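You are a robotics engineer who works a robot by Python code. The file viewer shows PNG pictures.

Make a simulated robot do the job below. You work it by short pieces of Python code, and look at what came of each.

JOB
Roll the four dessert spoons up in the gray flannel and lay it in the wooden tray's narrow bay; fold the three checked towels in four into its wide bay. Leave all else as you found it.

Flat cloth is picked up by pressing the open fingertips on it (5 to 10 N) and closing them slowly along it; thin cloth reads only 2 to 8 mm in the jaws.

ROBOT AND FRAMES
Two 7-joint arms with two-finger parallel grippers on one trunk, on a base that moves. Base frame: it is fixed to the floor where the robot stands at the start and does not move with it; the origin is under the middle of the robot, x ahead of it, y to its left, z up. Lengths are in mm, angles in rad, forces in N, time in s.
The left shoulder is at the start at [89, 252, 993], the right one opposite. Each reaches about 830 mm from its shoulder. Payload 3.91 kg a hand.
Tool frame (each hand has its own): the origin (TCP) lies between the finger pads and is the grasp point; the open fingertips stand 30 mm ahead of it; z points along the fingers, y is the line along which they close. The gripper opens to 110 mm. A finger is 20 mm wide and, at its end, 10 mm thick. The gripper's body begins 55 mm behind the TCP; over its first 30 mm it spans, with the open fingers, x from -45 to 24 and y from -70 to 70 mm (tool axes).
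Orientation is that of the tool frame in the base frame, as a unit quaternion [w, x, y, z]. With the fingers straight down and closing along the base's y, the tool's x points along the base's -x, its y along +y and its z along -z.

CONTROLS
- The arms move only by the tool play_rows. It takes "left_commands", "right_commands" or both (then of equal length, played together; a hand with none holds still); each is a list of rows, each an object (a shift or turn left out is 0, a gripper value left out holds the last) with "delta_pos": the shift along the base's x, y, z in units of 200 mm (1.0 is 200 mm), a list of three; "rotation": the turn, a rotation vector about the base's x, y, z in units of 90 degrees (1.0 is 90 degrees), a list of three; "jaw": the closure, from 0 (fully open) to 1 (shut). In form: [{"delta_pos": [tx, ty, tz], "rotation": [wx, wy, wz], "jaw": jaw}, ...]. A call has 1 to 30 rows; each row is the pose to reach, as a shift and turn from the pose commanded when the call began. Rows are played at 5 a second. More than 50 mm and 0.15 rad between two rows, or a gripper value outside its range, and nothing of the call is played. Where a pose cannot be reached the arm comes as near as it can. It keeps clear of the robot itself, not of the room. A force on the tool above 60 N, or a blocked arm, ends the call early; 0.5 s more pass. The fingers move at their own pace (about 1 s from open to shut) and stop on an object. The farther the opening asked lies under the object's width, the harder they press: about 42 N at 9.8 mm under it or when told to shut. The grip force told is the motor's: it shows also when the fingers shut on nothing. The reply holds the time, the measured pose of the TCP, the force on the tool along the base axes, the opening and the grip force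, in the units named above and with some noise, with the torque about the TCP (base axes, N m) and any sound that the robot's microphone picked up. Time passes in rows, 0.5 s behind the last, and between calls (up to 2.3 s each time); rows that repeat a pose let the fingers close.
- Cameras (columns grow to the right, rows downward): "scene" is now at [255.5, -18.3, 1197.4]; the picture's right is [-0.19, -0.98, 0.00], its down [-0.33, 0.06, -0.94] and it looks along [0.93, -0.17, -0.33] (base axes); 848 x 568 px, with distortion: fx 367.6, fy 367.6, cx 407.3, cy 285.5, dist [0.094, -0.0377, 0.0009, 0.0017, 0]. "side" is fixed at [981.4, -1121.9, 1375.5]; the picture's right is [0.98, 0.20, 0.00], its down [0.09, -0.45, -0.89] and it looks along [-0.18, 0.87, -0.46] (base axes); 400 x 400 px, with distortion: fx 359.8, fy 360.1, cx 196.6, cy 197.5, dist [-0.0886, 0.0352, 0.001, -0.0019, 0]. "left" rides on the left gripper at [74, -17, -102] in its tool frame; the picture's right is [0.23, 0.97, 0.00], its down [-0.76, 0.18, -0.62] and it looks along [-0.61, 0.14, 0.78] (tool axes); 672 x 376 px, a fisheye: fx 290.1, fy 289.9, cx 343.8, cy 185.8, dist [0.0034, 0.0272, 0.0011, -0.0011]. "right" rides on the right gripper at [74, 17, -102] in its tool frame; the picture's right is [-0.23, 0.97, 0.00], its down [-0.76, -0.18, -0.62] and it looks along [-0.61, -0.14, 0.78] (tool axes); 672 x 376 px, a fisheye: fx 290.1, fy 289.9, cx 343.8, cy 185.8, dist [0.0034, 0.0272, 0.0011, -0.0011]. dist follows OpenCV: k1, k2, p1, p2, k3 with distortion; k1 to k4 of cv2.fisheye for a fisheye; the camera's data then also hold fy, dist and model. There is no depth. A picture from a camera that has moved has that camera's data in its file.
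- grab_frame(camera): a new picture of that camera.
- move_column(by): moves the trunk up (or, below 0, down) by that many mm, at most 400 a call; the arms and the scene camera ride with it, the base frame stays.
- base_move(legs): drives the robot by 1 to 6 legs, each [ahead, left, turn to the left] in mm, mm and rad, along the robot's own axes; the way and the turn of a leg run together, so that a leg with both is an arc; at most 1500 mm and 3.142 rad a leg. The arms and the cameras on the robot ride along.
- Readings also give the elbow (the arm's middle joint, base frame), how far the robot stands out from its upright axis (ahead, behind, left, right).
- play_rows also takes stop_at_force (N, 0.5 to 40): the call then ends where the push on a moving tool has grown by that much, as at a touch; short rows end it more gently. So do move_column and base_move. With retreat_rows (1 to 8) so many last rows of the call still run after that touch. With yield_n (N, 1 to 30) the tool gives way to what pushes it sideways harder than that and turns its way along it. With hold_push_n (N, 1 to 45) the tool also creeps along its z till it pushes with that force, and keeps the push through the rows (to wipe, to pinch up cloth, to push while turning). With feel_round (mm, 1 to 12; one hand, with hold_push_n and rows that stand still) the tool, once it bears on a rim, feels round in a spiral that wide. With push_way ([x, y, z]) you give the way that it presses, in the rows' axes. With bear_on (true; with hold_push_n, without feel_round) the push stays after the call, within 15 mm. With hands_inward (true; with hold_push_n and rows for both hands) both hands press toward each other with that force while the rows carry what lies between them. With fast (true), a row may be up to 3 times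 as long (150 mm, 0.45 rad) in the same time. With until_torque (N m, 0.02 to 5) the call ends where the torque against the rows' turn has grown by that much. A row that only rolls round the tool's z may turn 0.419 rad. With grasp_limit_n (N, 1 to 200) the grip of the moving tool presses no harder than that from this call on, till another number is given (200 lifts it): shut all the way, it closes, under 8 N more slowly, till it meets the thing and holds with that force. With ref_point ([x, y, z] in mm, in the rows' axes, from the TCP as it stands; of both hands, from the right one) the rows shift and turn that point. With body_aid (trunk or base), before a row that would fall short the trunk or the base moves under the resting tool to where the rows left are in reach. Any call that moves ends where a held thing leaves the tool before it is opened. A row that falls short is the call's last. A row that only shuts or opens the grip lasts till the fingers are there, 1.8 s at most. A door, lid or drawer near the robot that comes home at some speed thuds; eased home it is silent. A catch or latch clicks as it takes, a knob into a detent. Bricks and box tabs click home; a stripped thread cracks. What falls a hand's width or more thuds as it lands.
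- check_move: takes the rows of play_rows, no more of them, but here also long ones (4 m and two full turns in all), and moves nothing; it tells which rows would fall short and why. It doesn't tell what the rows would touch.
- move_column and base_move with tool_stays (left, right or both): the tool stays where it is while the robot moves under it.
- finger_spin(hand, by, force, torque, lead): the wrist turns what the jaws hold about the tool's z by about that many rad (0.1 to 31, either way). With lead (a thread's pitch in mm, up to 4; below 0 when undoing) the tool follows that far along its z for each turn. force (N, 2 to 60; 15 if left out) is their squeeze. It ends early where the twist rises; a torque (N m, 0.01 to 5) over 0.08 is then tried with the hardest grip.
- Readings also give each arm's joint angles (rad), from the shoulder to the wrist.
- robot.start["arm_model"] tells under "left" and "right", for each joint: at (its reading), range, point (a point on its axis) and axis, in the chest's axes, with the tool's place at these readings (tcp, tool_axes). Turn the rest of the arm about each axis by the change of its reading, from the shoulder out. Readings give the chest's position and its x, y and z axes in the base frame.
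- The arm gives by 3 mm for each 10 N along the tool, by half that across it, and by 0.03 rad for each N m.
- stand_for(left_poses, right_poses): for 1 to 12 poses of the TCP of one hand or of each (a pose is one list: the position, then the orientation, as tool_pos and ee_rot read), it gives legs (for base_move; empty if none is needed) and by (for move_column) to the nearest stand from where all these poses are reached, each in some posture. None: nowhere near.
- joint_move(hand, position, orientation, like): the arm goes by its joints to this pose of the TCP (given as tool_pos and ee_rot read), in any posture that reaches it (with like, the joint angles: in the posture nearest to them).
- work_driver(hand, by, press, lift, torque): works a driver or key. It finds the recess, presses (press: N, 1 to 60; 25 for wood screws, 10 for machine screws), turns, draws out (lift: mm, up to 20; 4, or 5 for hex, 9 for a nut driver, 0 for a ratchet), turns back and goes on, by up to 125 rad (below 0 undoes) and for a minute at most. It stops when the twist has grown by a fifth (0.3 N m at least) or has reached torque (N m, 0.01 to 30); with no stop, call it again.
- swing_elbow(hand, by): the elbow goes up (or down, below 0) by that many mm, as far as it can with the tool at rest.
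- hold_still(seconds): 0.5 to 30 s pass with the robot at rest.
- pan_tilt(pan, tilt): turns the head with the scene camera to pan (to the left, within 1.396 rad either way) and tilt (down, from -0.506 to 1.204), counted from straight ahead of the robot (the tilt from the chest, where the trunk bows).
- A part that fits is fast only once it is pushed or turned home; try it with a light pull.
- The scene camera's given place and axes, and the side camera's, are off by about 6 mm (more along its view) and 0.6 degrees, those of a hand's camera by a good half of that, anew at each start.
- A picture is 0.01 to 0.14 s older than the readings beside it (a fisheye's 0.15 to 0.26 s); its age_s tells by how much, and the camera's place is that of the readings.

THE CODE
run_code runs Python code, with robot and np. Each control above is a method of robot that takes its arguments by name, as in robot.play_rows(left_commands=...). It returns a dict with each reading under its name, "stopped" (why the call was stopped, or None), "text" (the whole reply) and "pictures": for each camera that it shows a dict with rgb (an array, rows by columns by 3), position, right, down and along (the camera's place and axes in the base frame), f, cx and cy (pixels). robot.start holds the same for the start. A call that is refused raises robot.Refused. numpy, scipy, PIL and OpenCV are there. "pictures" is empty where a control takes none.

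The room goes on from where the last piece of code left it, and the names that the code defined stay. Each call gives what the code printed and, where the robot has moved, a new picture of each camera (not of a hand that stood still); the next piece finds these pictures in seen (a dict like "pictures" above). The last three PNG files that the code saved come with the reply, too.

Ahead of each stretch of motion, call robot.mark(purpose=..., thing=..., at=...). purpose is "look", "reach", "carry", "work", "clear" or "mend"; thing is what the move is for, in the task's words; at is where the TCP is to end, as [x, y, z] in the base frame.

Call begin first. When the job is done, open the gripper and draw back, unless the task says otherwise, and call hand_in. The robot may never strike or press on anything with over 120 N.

Request:
begin()

```text
The code runs in /workdir/runs/start0.
time_s: 0.0
left_tool_pos: [415.0, 128.9, 1103.7]
left_ee_rot: [0.001, -0.002, 1.0, -0.003]
left_contact_force: [0.0, 0.0, 0.0]
left_wrist_torque: [0.0, 0.0, 0.0]
left_opening: 110.0
left_finger_force: 0.1
left_joint angles: [2.838, 0.552, -1.429, 1.738, -0.923, 1.902, -1.796]
left_elbow: [326.9, 401.1, 1175.0]
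right_tool_pos: [372.6, -221.9, 1104.5]
right_ee_rot: [0.002, 0.002, 1.0, 0.002]
right_contact_force: [0.0, 0.0, 0.0]
right_wrist_torque: [0.0, 0.0, 0.0]
right_opening: 110.0
right_finger_force: 0.2
right_joint angles: [2.841, 0.831, -1.349, 1.93, -0.86, 2.007, -1.822]
right_elbow: [282.0, -478.0, 1146.0]
trunk travel left (down, up): [-252.0, 262.0]
robot x, y, heading: [-0.5, 0.4, -0.001]
stands out: [460.0, 320.0, 470.0, 550.0]
chest position: [72.9, 0.0, 1005.2]
chest axes: [[0.8081, 0.0, -0.589], [0.0, 1.0, 0.0], [0.589, 0.0, 0.8081]]
head pan, tilt: [-0.187, 0.339]
at 0 s; pictures: scene, right, left, side
```

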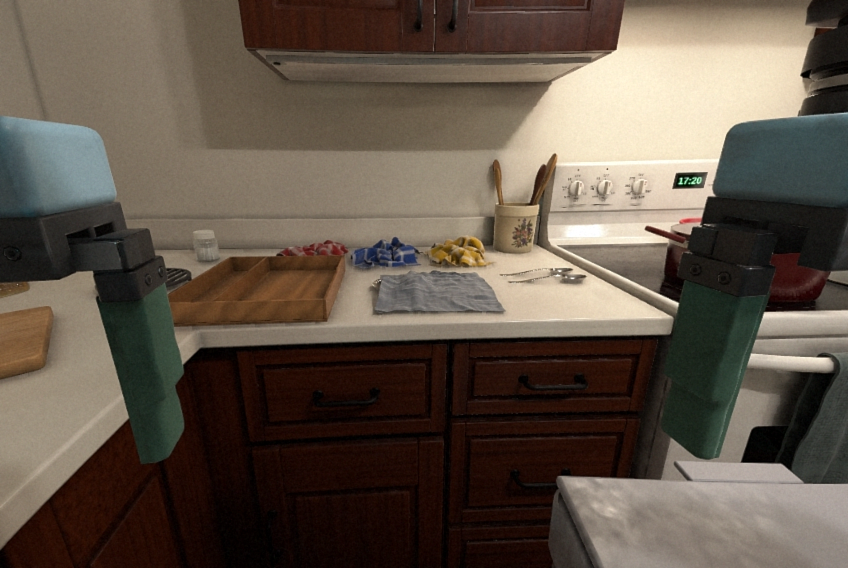

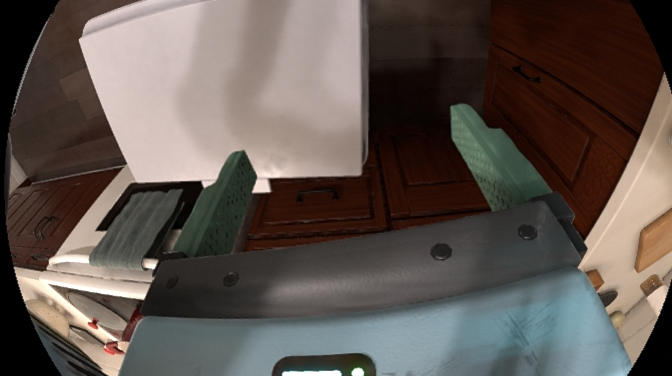

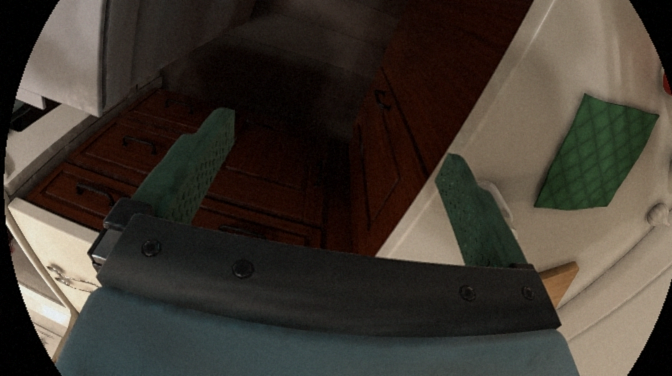

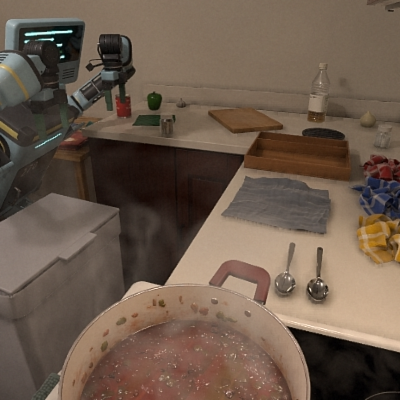

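```python
import numpy as np, cv2
from PIL import Image
S=robot.start
print(S.keys())
for k,v in S['pictures'].items():
    print(k,{a:(b if a!='rgb' else b.shape) for a,b in v.items()})
print(S['arm_model'])
def save(img,name,box=None,scale=1):
    im=Image.fromarray(img)
    if box: im=im.crop(box)
    im=im.resize((int(im.width*scale),int(im.height*scale)),Image.LANCZOS)
    im.save(name)
save(S['pictures']['scene']['rgb'],'a.png',(150,200,650,360),3)
save(S['pictures']['side']['rgb'],'b.png',None,3)
```

```text
dict_keys(['stopped', 'text', 'time_s', 'left_tool_pos', 'left_ee_rot', 'left_contact_force', 'left_wrist_torque', 'left_opening', 'left_finger_force', 'left_joint angles', 'left_elbow', 'right_tool_pos', 'right_ee_rot', 'right_contact_force', 'right_wrist_torque', 'right_opening', 'right_finger_force', 'right_joint angles', 'right_elbow', 'trunk travel left (down, up)', 'robot x, y, heading', 'stands out', 'chest position', 'chest axes', 'head pan, tilt', 'pictures', 'arm_model'])
scene {'position': array([ 255.5,  -18.3, 1197.4]), 'right': array([-0.1854, -0.9827,  0.    ]), 'down': array([-0.3267,  0.0617, -0.9431]), 'along': array([ 0.9268, -0.1749, -0.3325]), 'f': 367.6, 'cx': 407.3, 'cy': 285.5, 'fy': 367.6, 'dist': array([ 0.094 , -0.0377,  0.0009,  0.0017,  0.    ]), 'model': 'radial', 'age_s': 0.022, 'rgb': (568, 848, 3)}
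right {'position': array([ 299. , -206. , 1205.6]), 'right': array([0.228 , 0.9737, 0.005 ]), 'down': array([ 0.7595, -0.1811,  0.6247]), 'along': array([ 0.6092, -0.1387, -0.7808]), 'f': 290.1, 'cx': 343.8, 'cy': 185.8, 'fy': 289.9, 'dist': array([ 0.0034,  0.0272,  0.0011, -0.0011]), 'model': 'fisheye', 'age_s': 0.219, 'rgb': (376, 672, 3)}
left {'position': array([ 340.5,  111.3, 1204.8]), 'right': array([-0.234 ,  0.9723, -0.0063]), 'down': array([0.7588, 0.1866, 0.624 ]), 'along': array([ 0.6078,  0.1412, -0.7814]), 'f': 290.1, 'cx': 343.8, 'cy': 185.8, 'fy': 289.9, 'dist': array([ 0.0034,  0.0272,  0.0011, -0.0011]), 'model': 'fisheye', 'age_s': 0.224, 'rgb': (376, 672, 3)}
side {'position': array([  981.4, -1121.9,  1375.5]), 'right': array([0.9789, 0.2045, 0.    ]), 'down': array([ 0.0939, -0.4494, -0.8884]), 'along': array([-0.1817,  0.8696, -0.4591]), 'f': 359.8, 'cx': 196.6, 'cy': 197.5, 'fy': 360.1, 'dist': array([-0.0886,  0.0352,  0.001 , -0.0019,  0.    ]), 'model': 'radial', 'age_s': 0.043, 'rgb': (400, 400, 3)}
{'left': {'at': [2.83738, 0.55152, -1.4289, 1.73817, -0.92363, 1.90223, -1.79612], 'range': [[-1.15192, 2.96706], [-0.40143, 2.56563], [-2.56563, 2.56563], [0.03491, 2.51327], [-2.86234, 2.86234], [-2.00713, 2.00713], [-3.00197, 3.00197]], 'point': [[20.0, 182.0, 0.0], [20.0, 252.0, 0.0], [45.5, 304.3, 81.1], [105.5, 401.1, 286.6], [111.0, 322.0, 352.1], [106.3, 130.1, 434.4], [138.8, 129.8, 390.1]], 'axis': [[0.0, -1.0, 0.0], [-0.9541, 0.0, 0.2995], [-0.2551, -0.5239, -0.8127], [0.9667, -0.1204, -0.2258], [0.0223, 0.9187, -0.3943], [0.7863, 0.2274, 0.5745], [-0.5911, 0.0064, 0.8066]], 'slides': [False, False, False, False, False, False, False], 'tcp': [218.6, 128.9, 281.2], 'tool_axes': [[-0.8066, -0.0042, -0.5911], [0.0004, 1.0, -0.0076], [0.5911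, -0.0064, -0.8066]]}, 'right': {'at': [2.8407, 0.83078, -1.34827, 1.93121, -0.86132, 2.00643, -1.8216], 'range': [[-1.15192, 2.96706], [-0.40143, 2.56563], [-2.56563, 2.56563], [0.03491, 2.51327], [-2.86234, 2.86234], [-2.00713, 2.00713], [-3.00197, 3.00197]], 'point': [[20.0, -182.0, 0.0], [20.0, -252.0, 0.0], [39.9, -325.7, 64.3], [86.6, -478.0, 236.9], [85.5, -405.7, 309.9], [71.3, -222.8, 409.8], [103.9, -222.6, 365.4]], 'axis': [[0.0, -1.0, 0.0], [0.9551, 0.0, -0.2963], [0.1998, -0.7385, 0.644], [-0.9798, -0.1488, 0.1334], [-0.0679, 0.8758, 0.4779], [-0.7809, 0.2515, -0.5718], [0.5916, 0.0039, -0.8062]], 'slides': [False, False, False, False, False, False, False], 'tcp': [183.8, -222.0, 256.6], 'tool_axes': [[-0.8062, 0.0034, -0.5916], [0.0005, 1.0, 0.0052], [0.5916, 0.0039, -0.8062]]}}
at 0 s; pictures: a.png, b.png
```

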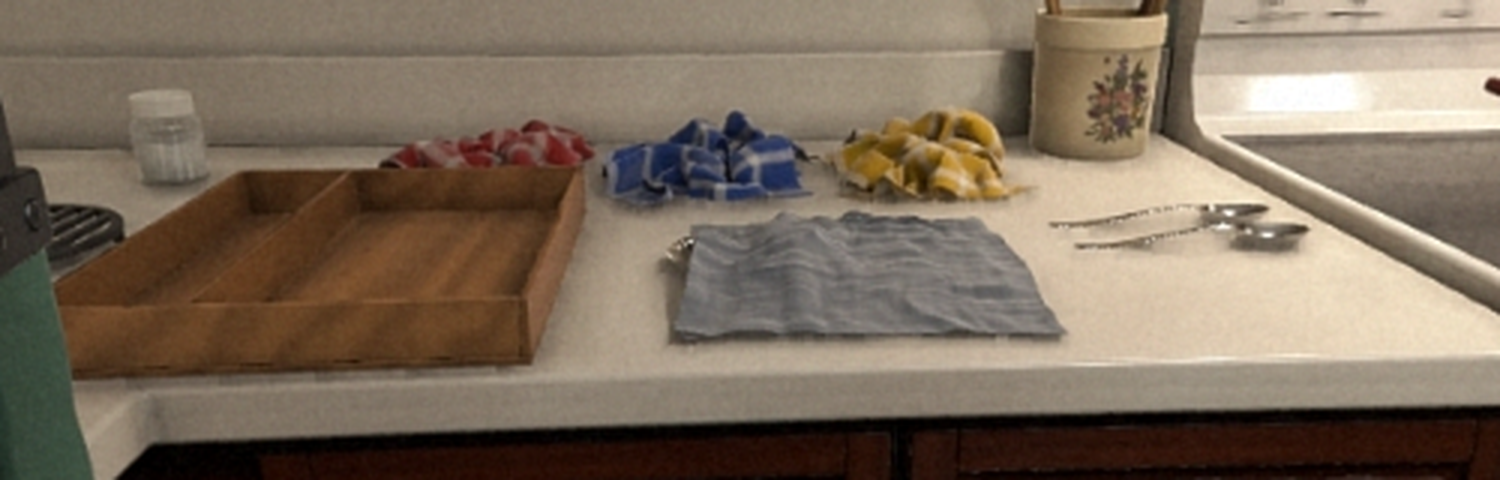

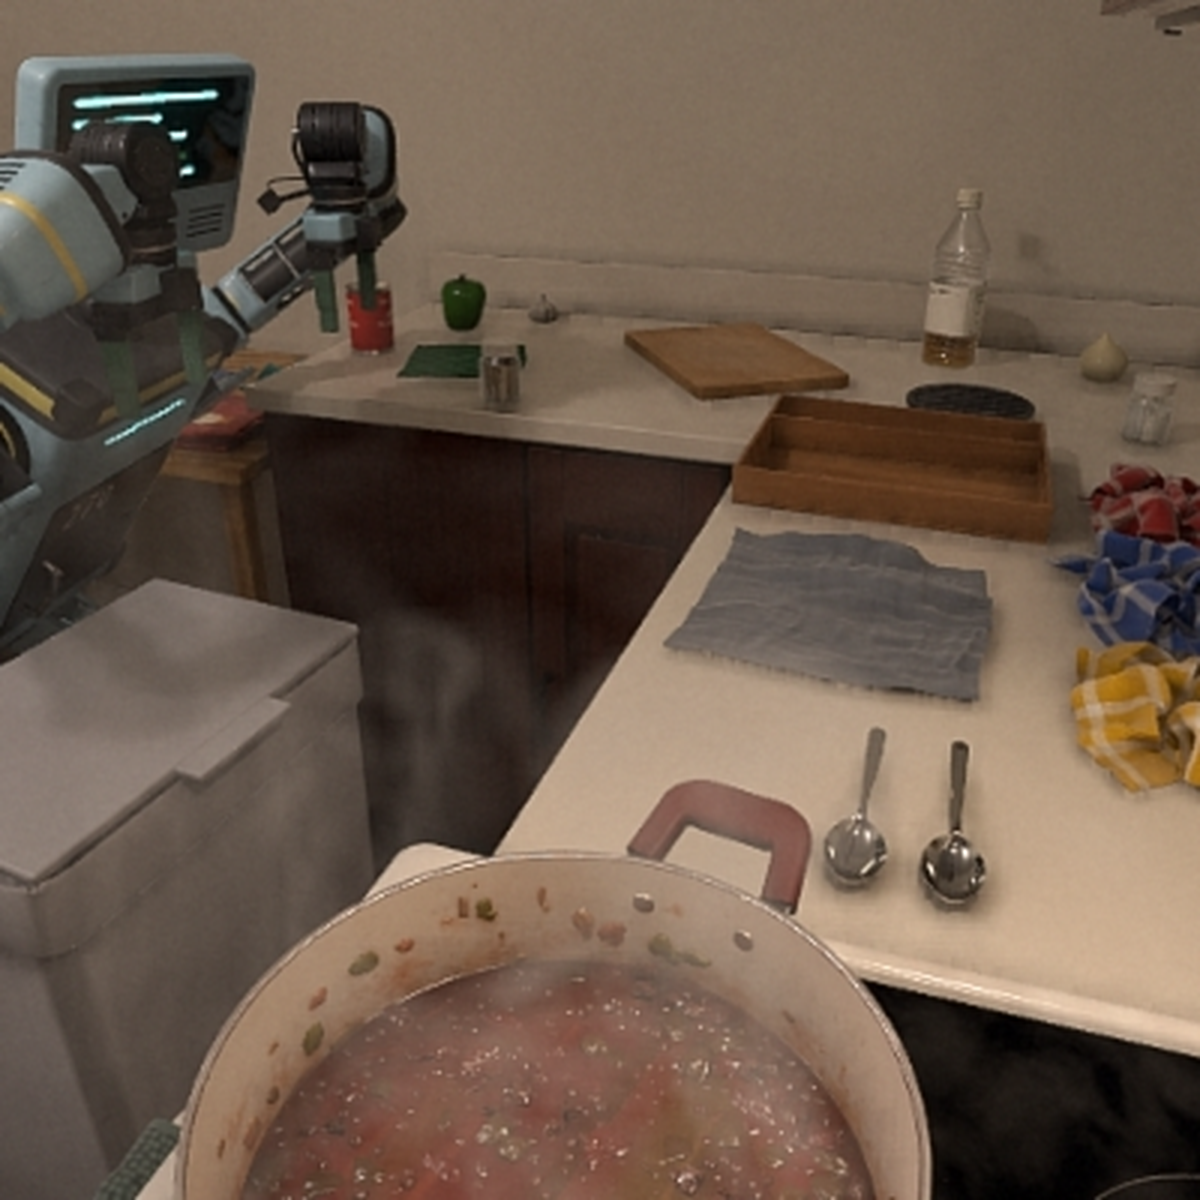

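```python
def ray(c,u,v):
    K=np.array([[c['f'],0,c['cx']],[0,c.get('fy',c['f']),c['cy']],[0,0,1.]])
    p=np.array([[[u,v]]],float)
    if c['model']=='fisheye':
        xd=(u-c['cx'])/c['f']; yd=(v-c['cy'])/c['fy']; rd=np.hypot(xd,yd); k=c['dist']; th=rd
        for _ in range(20):
            g=th*(1+k[0]*th**2+k[1]*th**4+k[2]*th**6+k[3]*th**8)-rd
            th-=g/(1+3*k[0]*th**2+5*k[1]*th**4+7*k[2]*th**6+9*k[3]*th**8)
        s=np.sin(th)/max(rd,1e-9)
        d=xd*s*np.array(c['right'])+yd*s*np.array(c['down'])+np.cos(th)*np.array(c['along'])
    else:
        q=cv2.undistortPointsIter(p,K,np.array(c['dist']),None,None,(3,100,1e-9))[0,0]
        d=q[0]*np.array(c['right'])+q[1]*np.array(c['down'])+np.array(c['along'])
    return np.array(c['position'],float),d/np.linalg.norm(d)
def onz(c,u,v,z):
    o,d=ray(c,u,v); return o+d*(z-o[2])/d[2]
def tri(*obs):
    A=np.zeros((3,3));b=np.zeros(3);R=[]
    for c,u,v in obs:
        o,d=ray(c,u,v);M=np.eye(3)-np.outer(d,d);A+=M;b+=M@o;R.append((o,M))
    p=np.linalg.solve(A,b)
    return p.round(1),[round(float(np.linalg.norm(M@(p-o))),1) for o,M in R]
def proj(c,P):
    P=np.atleast_2d(np.array(P,float))-np.array(c['position'])
    x=P@np.array(c['right']);y=P@np.array(c['down']);z=P@np.array(c['along']);k=c['dist']
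    if c['model']=='fisheye':
        r=np.hypot(x,y);th=np.arctan2(r,z);td=th*(1+k[0]*th**2+k[1]*th**4+k[2]*th**6+k[3]*th**8)
        s=td/np.maximum(r,1e-9);u=x*s;v=y*s
    else:
        z=np.where(z<1e-3,1e-3,z)
        a=x/z;b=y/z;r2=np.minimum(a*a+b*b,3.0);g=1+k[0]*r2+k[1]*r2**2+k[4]*r2**3
        u=a*g+2*k[2]*a*b+k[3]*(r2+2*a*a);v=b*g+k[2]*(r2+2*b*b)+2*k[3]*a*b
    return np.c_[u*c['f']+c['cx'],v*c['fy']+c['cy']]
sc=S['pictures']['scene'];sd=S['pictures']['side']
def a2(u,v): return (sc,150+(u+.5)/3-.5,200+(v+.5)/3-.5)
def b2(u,v): return (sd,(u+.5)/3-.5,(v+.5)/3-.5)
for n,p,q in [('flannel near right',(1068,333),(665,645)),('flannel near left',(672,335),(737,530)),('flannel far right',(980,219),(977,699)),('flannel far left',(692,227),(986,571)),
 ('tray near right top',(526,298),(734,465)),('tray near right bot',(530,363),(733,502)),('tray far right top',(584,167),(1052,493)),('tray far left top',(240,172),(1045,424)),
 ('spoon1 end',(1075,246),(878,730)),('spoon2 end',(1050,225),(960,742)),('bowl1',(1272,232),(856,848)),('bowl2',(1235,211),(953,868)),('counter corner',(150,392),(733,445))]:
    print(n,tri(a2(*p),b2(*q)))
print('bin', tri((sc,557,477),b2(357,626)))
print('bin tab', tri((sc,675,461),b2(290,704)),tri((sc,779,463),b2(200,780)))
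```

```text
flannel near right (array([ 878.5, -330.1,  911.8]), [3.3, 3.3])
flannel near left (array([919. , -75.5, 912.5]), [2.3, 2.3])
flannel far right (array([1133.3, -366.1,  910.8]), [4.8, 4.8])
flannel far left (array([1169.2, -117. ,  907.3]), [4.8, 4.8])
tray near right top (array([905.7,  14.3, 950.7]), [2.8, 2.8])
tray near right bot (array([907. ,  15. , 906.3]), [2.6, 2.6])
tray far right top (array([1237.2,  -27. ,  954.1]), [11.2, 11.2])
tray far left top (array([1282.4,  266.2,  944.1]), [4.0, 4.0])
spoon1 end (array([1055.3, -418.1,  907.4]), [3.6, 3.6])
spoon2 end (array([1115.6, -423.1,  907. ]), [4.5, 4.5])
bowl1 (array([1035. , -573.7,  917.8]), [5.6, 5.6])
bowl2 (array([1095.3, -580. ,  916.9]), [5.2, 5.2])
counter corner (array([891.3, 221.4, 908. ]), [3.9, 3.9])
bin (array([ 555.8, -245.9,  849.3]), [2.9, 2.9])
bin tab (array([ 554. , -393.8,  851. ]), [2.7, 2.7]) (array([ 531.9, -510.3,  850.4]), [1.9, 1.9])
at 0 s; pictures: none, as the robot has not moved
```

```python
def plan(c,z,x0,x1,y0,y1,res=1.0,grid=100,name=None,gain=1.0):
    # picture: up = +x, left = +y
    xs=np.arange(x1,x0,-res);ys=np.arange(y1,y0,-res)
    X,Y=np.meshgrid(xs,ys,indexing='ij')
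    uv=proj(c,np.c_[X.ravel(),Y.ravel(),np.full(X.size,z)]).astype(np.float32)
    im=cv2.remap(c['rgb'],uv[:,0].reshape(X.shape),uv[:,1].reshape(X.shape),cv2.INTER_CUBIC)
    im=np.clip(im*gain,0,255).astype(np.uint8)
    if grid:
        ov=im.copy()
        for x in np.arange(np.ceil(x0/grid)*grid,x1,grid):
            r=int(round((x1-x)/res));cv2.line(ov,(0,r),(im.shape[1],r),(0,255,255),1)
        for y in np.arange(np.ceil(y0/grid)*grid,y1,grid):
            r=int(round((y1-y)/res));cv2.line(ov,(r,0),(r,im.shape[0]),(0,255,255),1)
        im=cv2.addWeighted(ov,.3,im,.7,0)
        for x in np.arange(np.ceil(x0/grid)*grid,x1,grid):
            r=int(round((x1-x)/res));cv2.putText(im,str(int(x)),(2,r-2),0,.4,(0,255,0),1)
        for y in np.arange(np.ceil(y0/grid)*grid,y1,grid):
            r=int(round((y1-y)/res));cv2.putText(im,str(int(y)),(r+2,12),0,.4,(0,255,0),1)
    if name: Image.fromarray(im).save(name)
    return im
plan(sc,908,200,1700,-1000,900,1.6,name='a.png');plan(sd,908,-100,1700,-1000,900,1.6,name='b.png')
print('left counter edge',onz(sc,195,333,908),onz(sc,0,510,908),onz(sc,130,392,908))
print('front edge',onz(sc,200,332,908),onz(sc,670,318,908))
print('bin',onz(sc,557,477,850),onz(sc,603,567,850),onz(sc,847,485,850))
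for p in [(357,626),(160,578),(30,885)]: print(onz(*b2(*p),850))
for p in [(733,445),(247,392)]: print(onz(*b2(*p),908))
print(S['text'])
```

```text
left counter edge [890.84041815 229.89665979 908.        ] [563.28505138 277.03856023 908.        ] [727.99760017 252.02532356 908.        ]
front edge [893.21233986 223.02626548 908.        ] [ 797.1090813  -611.24551376  908.        ]
bin [ 552.25203634 -246.45165955  850.        ] [ 459.0296229  -231.86474379  850.        ] [ 490.80599311 -551.59305702  850.        ]
[ 557.95543592 -244.06873557  850.        ]
[ 300.19990438 -186.88441562  850.        ]
[ 476.79976185 -647.07014184  850.        ]
[890.91789213 210.18549988 908.        ]
[156.38378283 303.42566175 908.        ]
time_s: 0.0
left_tool_pos: [415.0, 128.9, 1103.7]
left_ee_rot: [0.001, -0.002, 1.0, -0.003]
left_contact_force: [0.0, 0.0, 0.0]
left_wrist_torque: [0.0, 0.0, 0.0]
left_opening: 110.0
left_finger_force: 0.1
left_joint angles: [2.838, 0.552, -1.429, 1.738, -0.923, 1.902, -1.796]
left_elbow: [326.9, 401.1, 1175.0]
right_tool_pos: [372.6, -221.9, 1104.5]
right_ee_rot: [0.002, 0.002, 1.0, 0.002]
right_contact_force: [0.0, 0.0, 0.0]
right_wrist_torque: [0.0, 0.0, 0.0]
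right_opening: 110.0
right_finger_force: 0.2
right_joint angles: [2.841, 0.831, -1.349, 1.93, -0.86, 2.007, -1.822]
right_elbow: [282.0, -478.0, 1146.0]
trunk travel left (down, up): [-252.0, 262.0]
robot x, y, heading: [-0.5, 0.4, -0.001]
stands out: [460.0, 320.0, 470.0, 550.0]
chest position: [72.9, 0.0, 1005.2]
chest axes: [[0.8081, 0.0, -0.589], [0.0, 1.0, 0.0], [0.589, 0.0, 0.8081]]
head pan, tilt: [-0.187, 0.339]
at 0 s; pictures: a.png, b.png
```

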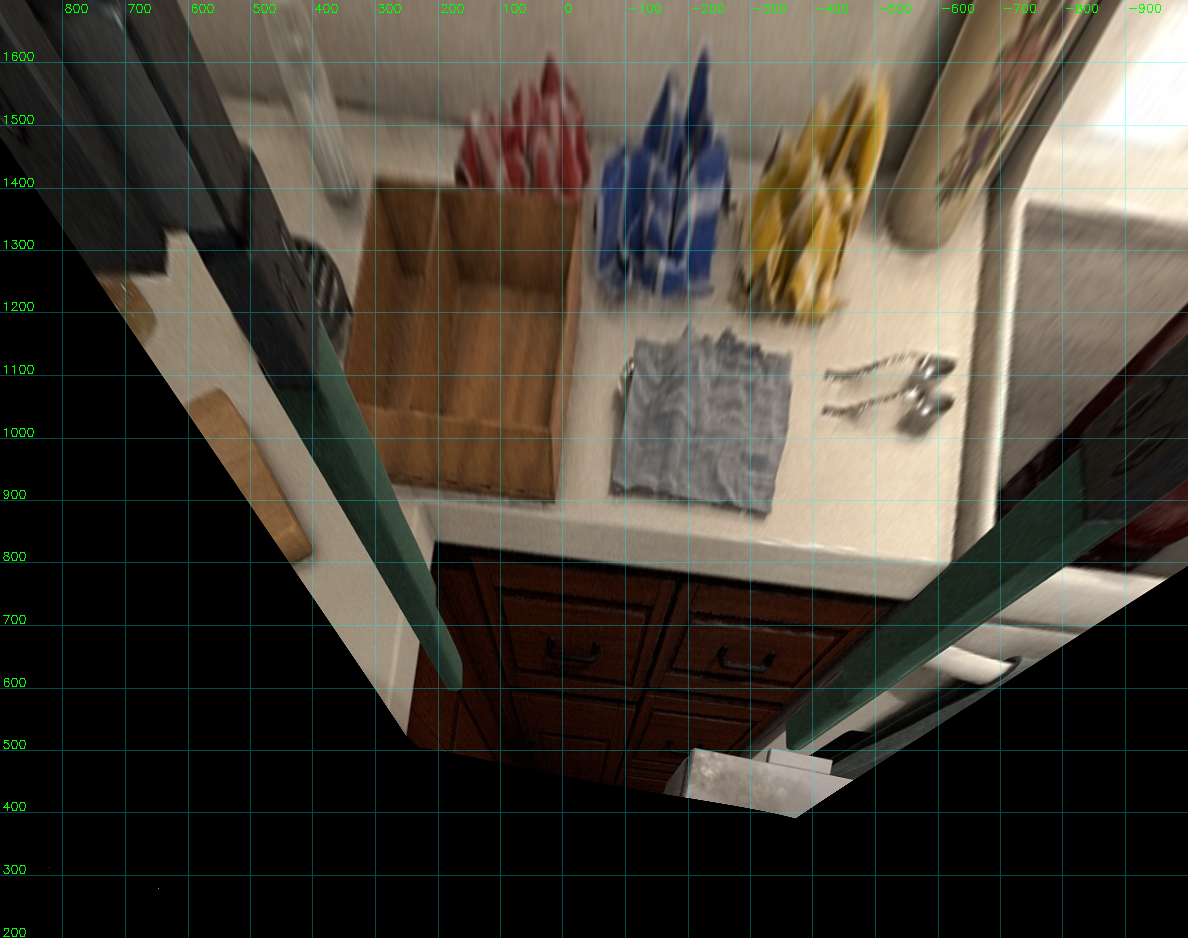

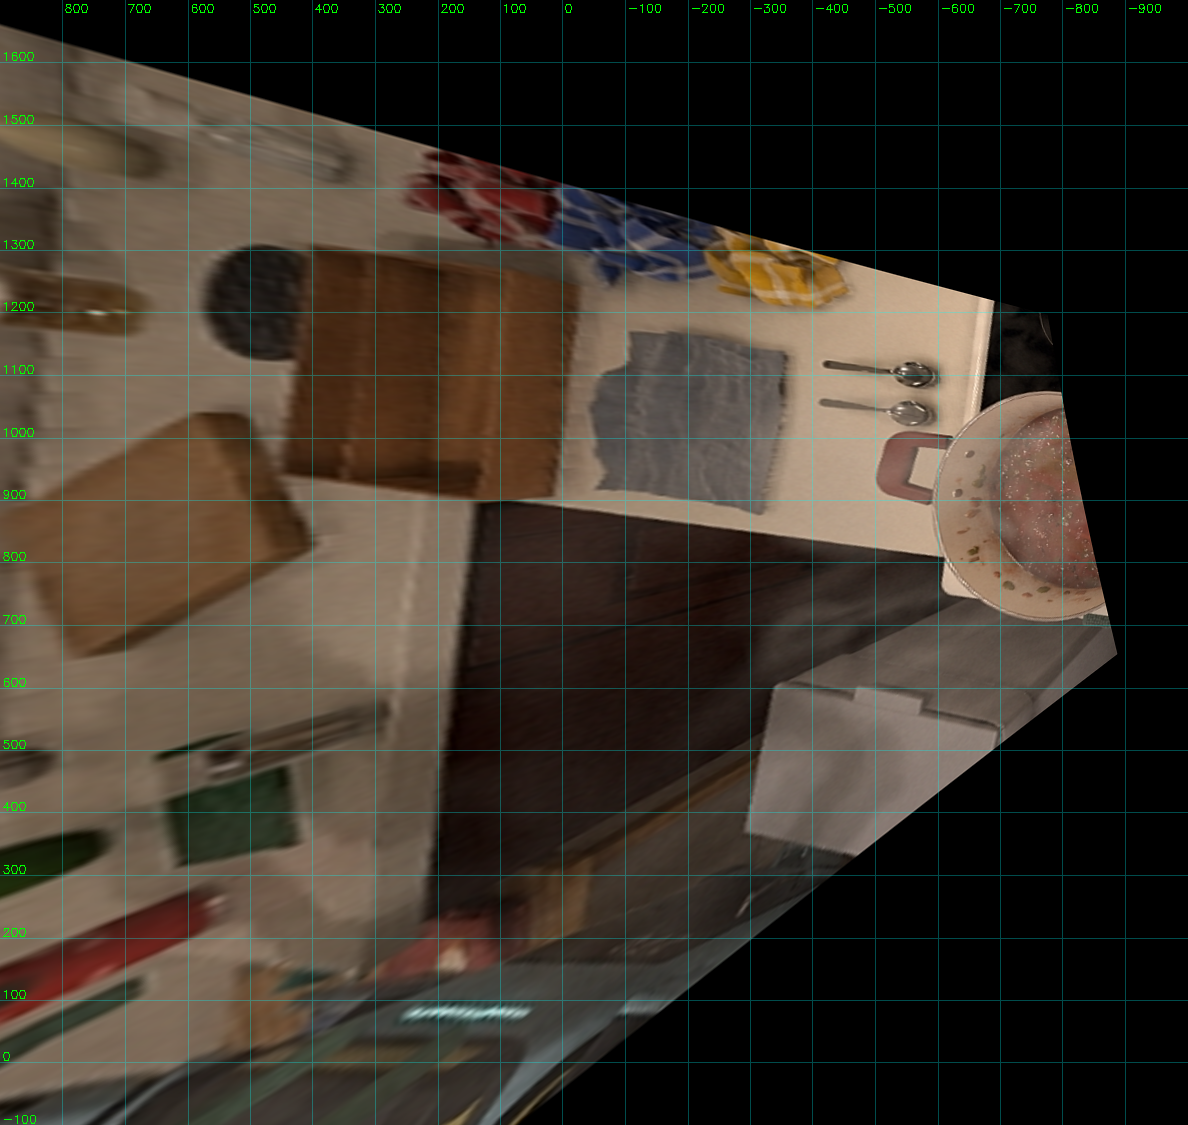

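```python
def gam(img,g=0.6): return (255*(img/255.)**g).astype(np.uint8)
save(gam(S['pictures']['right']['rgb']),'a.png',None,2);save(gam(S['pictures']['left']['rgb']),'b.png',None,2)
q=[0,0,1,0]
for L,R in [([[1050,-100,910]+q],[[1050,-350,910]+q]),([[1350,80,930]+q],None),(None,[[1300,-360,930]+q]),(None,[[1080,-520,910]+q]),([[1100,250,930]+q],None)]:
    kw={}
    if L: kw['left_poses']=L
    if R: kw['right_poses']=R
    try:
        r=robot.stand_for(**kw);print(kw,r['text'] if r else r)
    except Exception as e: print('ERR',e)
print([m for m in dir(robot) if not m.startswith('_')])
```

```text
{'left_poses': [[1050, -100, 910, 0, 0, 1, 0]], 'right_poses': [[1050, -350, 910, 0, 0, 1, 0]]} legs: None
by: None
{'left_poses': [[1350, 80, 930, 0, 0, 1, 0]]} legs: None
by: None
{'right_poses': [[1300, -360, 930, 0, 0, 1, 0]]} legs: None
by: None
{'right_poses': [[1080, -520, 910, 0, 0, 1, 0]]} legs: [[375.0, -975.0, 0.0], [0.0, 0.0, 1.571]]
by: 0.0
{'left_poses': [[1100, 250, 930, 0, 0, 1, 0]]} legs: None
by: None
['Refused', 'start']
at 0 s; pictures: scene, side, a.png, b.png
```

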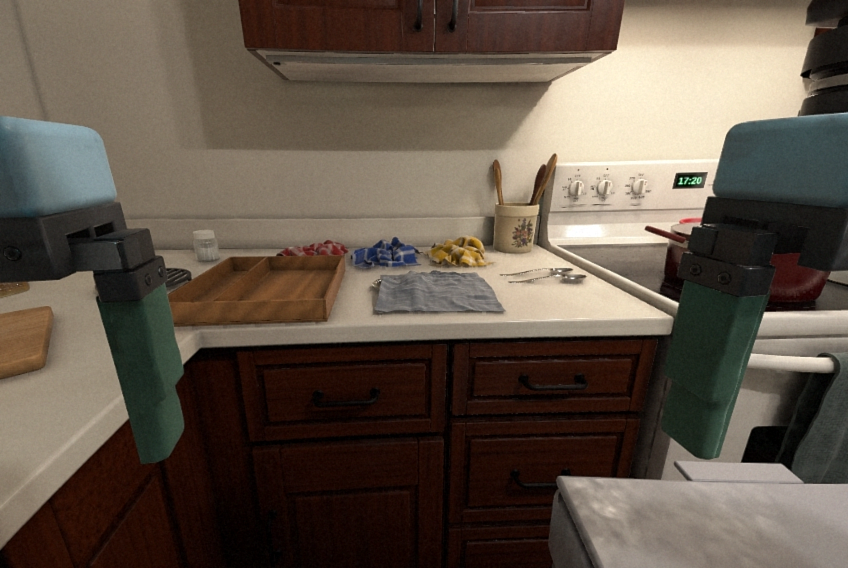

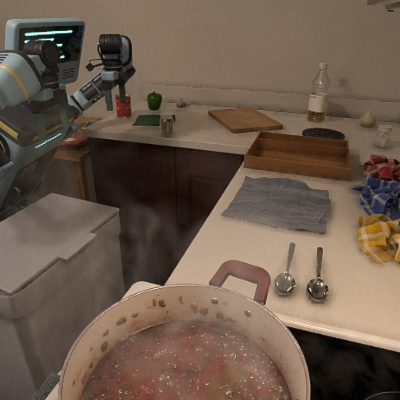

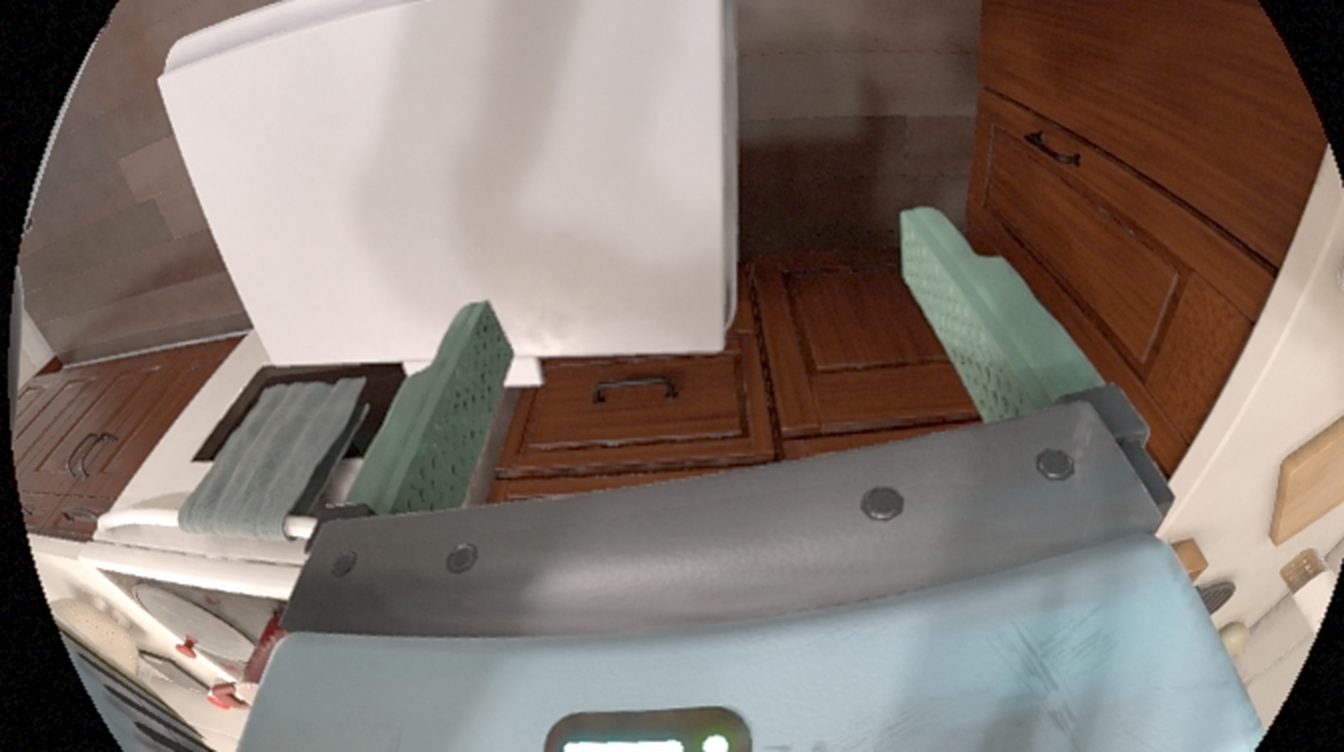

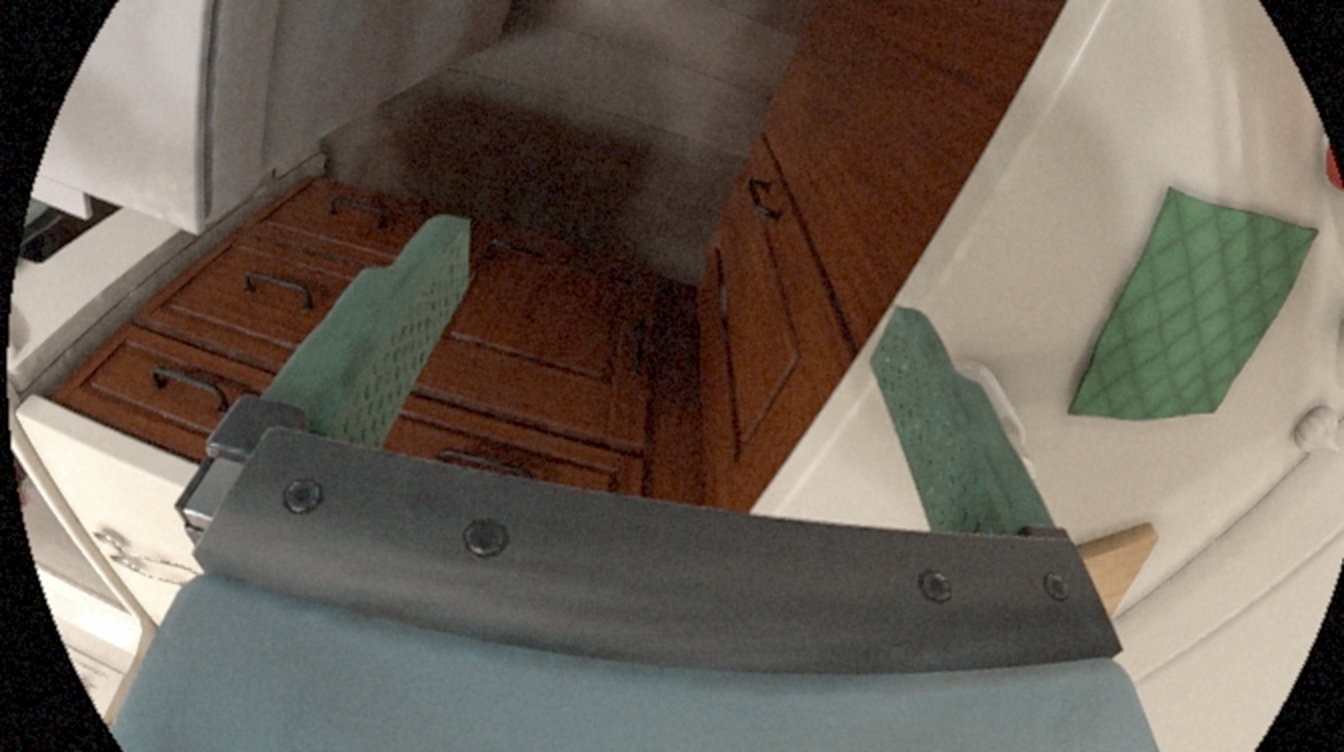

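```python
robot.mark(purpose="look",thing="bin that blocks the way to the counter",at=[372.6,-221.9,1104.5])
r=robot.pan_tilt(pan=-1.2,tilt=0.85)
print(r['text'])
P1=robot.grab_frame(camera='scene')['pictures']['scene']
save(gam(P1['rgb'],.7),'a.png',None,1.6)
```

```text
time_s: 2.0
left_tool_pos: [415.0, 128.9, 1103.7]
left_ee_rot: [0.001, -0.002, 1.0, -0.003]
left_contact_force: [0.0, 0.1, 0.2]
left_wrist_torque: [-0.01, 0.0, 0.0]
left_opening: 110.0
left_finger_force: 0.0
left_joint angles: [2.838, 0.552, -1.429, 1.738, -0.923, 1.902, -1.796]
left_elbow: [326.9, 401.1, 1175.0]
right_tool_pos: [372.6, -221.9, 1104.4]
right_ee_rot: [0.002, 0.002, 1.0, 0.002]
right_contact_force: [0.0, 0.1, -0.1]
right_wrist_torque: [-0.01, 0.0, 0.0]
right_opening: 110.0
right_finger_force: 0.0
right_joint angles: [2.841, 0.831, -1.349, 1.93, -0.86, 2.007, -1.822]
right_elbow: [282.0, -478.0, 1146.0]
trunk travel left (down, up): [-252.0, 262.0]
robot x, y, heading: [-0.5, 0.4, -0.001]
stands out: [460.0, 320.0, 470.0, 550.0]
chest position: [72.9, 0.0, 1005.2]
chest axes: [[0.8081, 0.0, -0.589], [0.0, 1.0, 0.0], [0.589, 0.0, 0.8081]]
head pan, tilt: [-1.201, 0.85]
at 2 s; pictures: scene, side, a.png
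```

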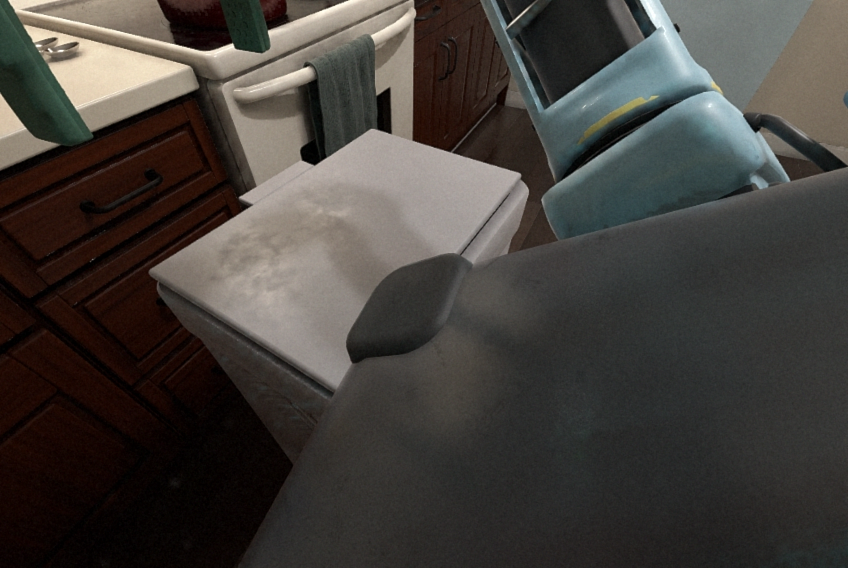

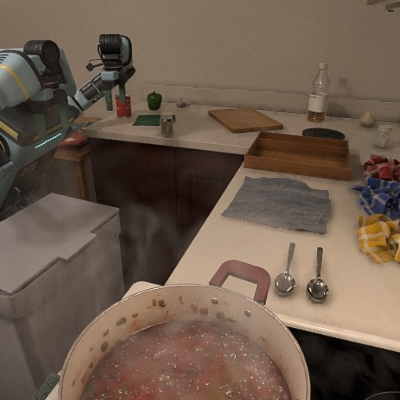

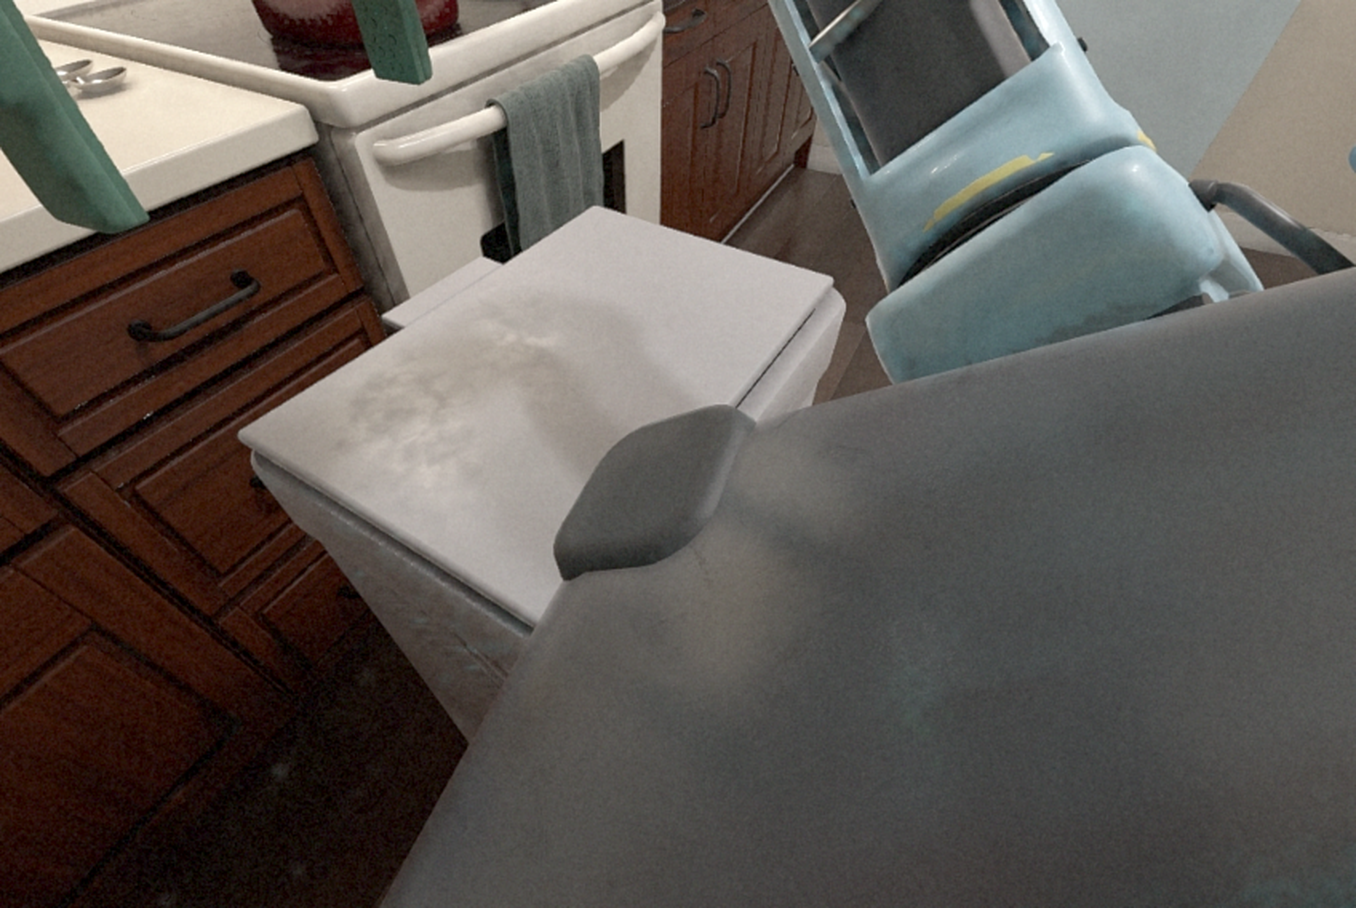

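```python
R0=S['pictures']['right'];L0=S['pictures']['left']
print('FL',tri((sc,557,477),b2(357,626),(P1,150,272),(R0,362,175)))
print('FR',tri(b2(30,885),(P1,374,128),(R0,136,181)))
print('BR',tri((P1,521,174),(R0,80,39)), onz(P1,521,174,850))
print('BL',onz(*b2(160,578),850))
for p in [(505,104),(527,110),(780,156),(847,170),(452,150),(415,170)]: print('floor',p,onz(P1,*p,0).round())
print('handle',tri((P1,236,93),(R0,180,245)),onz(P1,236,93,800), onz(sc,750,362,800))
print('bin floor left cam',onz(L0,162,69,0),onz(L0,250,22,0))
print('cab floor',onz(L0,349,143,0),onz(L0,405,0,0),onz(L0,162,90,0))
for x in (700,800,850,900,950,1000,1050):
    r=robot.stand_for(left_poses=[[x,150,950,0,0,1,0]]);print(x,r['text'].replace('\n',' '))
plan(P1,850,100,900,-900,0,1,name='a.png');plan(L0,0,-100,1100,-700,600,1.5,name='b.png',gain=2.5);plan(R0,0,-300,1100,-2400,600,2.5,name='c.png',gain=1.5)
```

```text
FL (array([ 556.1, -241.8,  849.6]), [6.1, 1.2, 2.6, 7.0])
FR (array([ 474. , -644.2,  846.2]), [0.6, 4.0, 4.2])
BR (array([ 210.7, -600.8,  837.1]), [3.4, 3.4]) [ 207.44603911 -583.28956486  850.        ]
BL [ 300.19990438 -186.88441562  850.        ]
floor (505, 104) [  527. -2860.     0.]
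floor (527, 110) [  367. -2816.     0.]
floor (780, 156) [-1031. -2665.     0.]
floor (847, 170) [-1326. -2627.     0.]
floor (452, 150) [  696. -2136.     0.]
floor (415, 170) [  829. -1853.     0.]
handle (array([ 540.5, -469.9,  968.8]), [27.7, 27.7]) [ 859.53121013 -757.09195961  800.        ] [ 791.88348854 -808.57542482  800.        ]
bin floor left cam [ 800.67767211 -660.3180984     0.        ] [ 5.41357626e+02 -2.39498871e+02 -2.27373675e-13]
cab floor [1016.71404306  291.82355817    0.        ] [320.11353893 343.70996227   0.        ] [ 909.70648699 -666.743309      0.        ]
700 legs: [[0.0, 0.0, -0.524]] by: 0.0
800 legs: [[0.0, 0.0, -1.047]] by: 100.0
850 legs: [[0.0, 0.0, -1.047]] by: 100.0
900 legs: None by: None
950 legs: None by: None
1000 legs: None by: None
1050 legs: None by: None
at 2 s; pictures: scene, side, a.png, b.png, c.png
```

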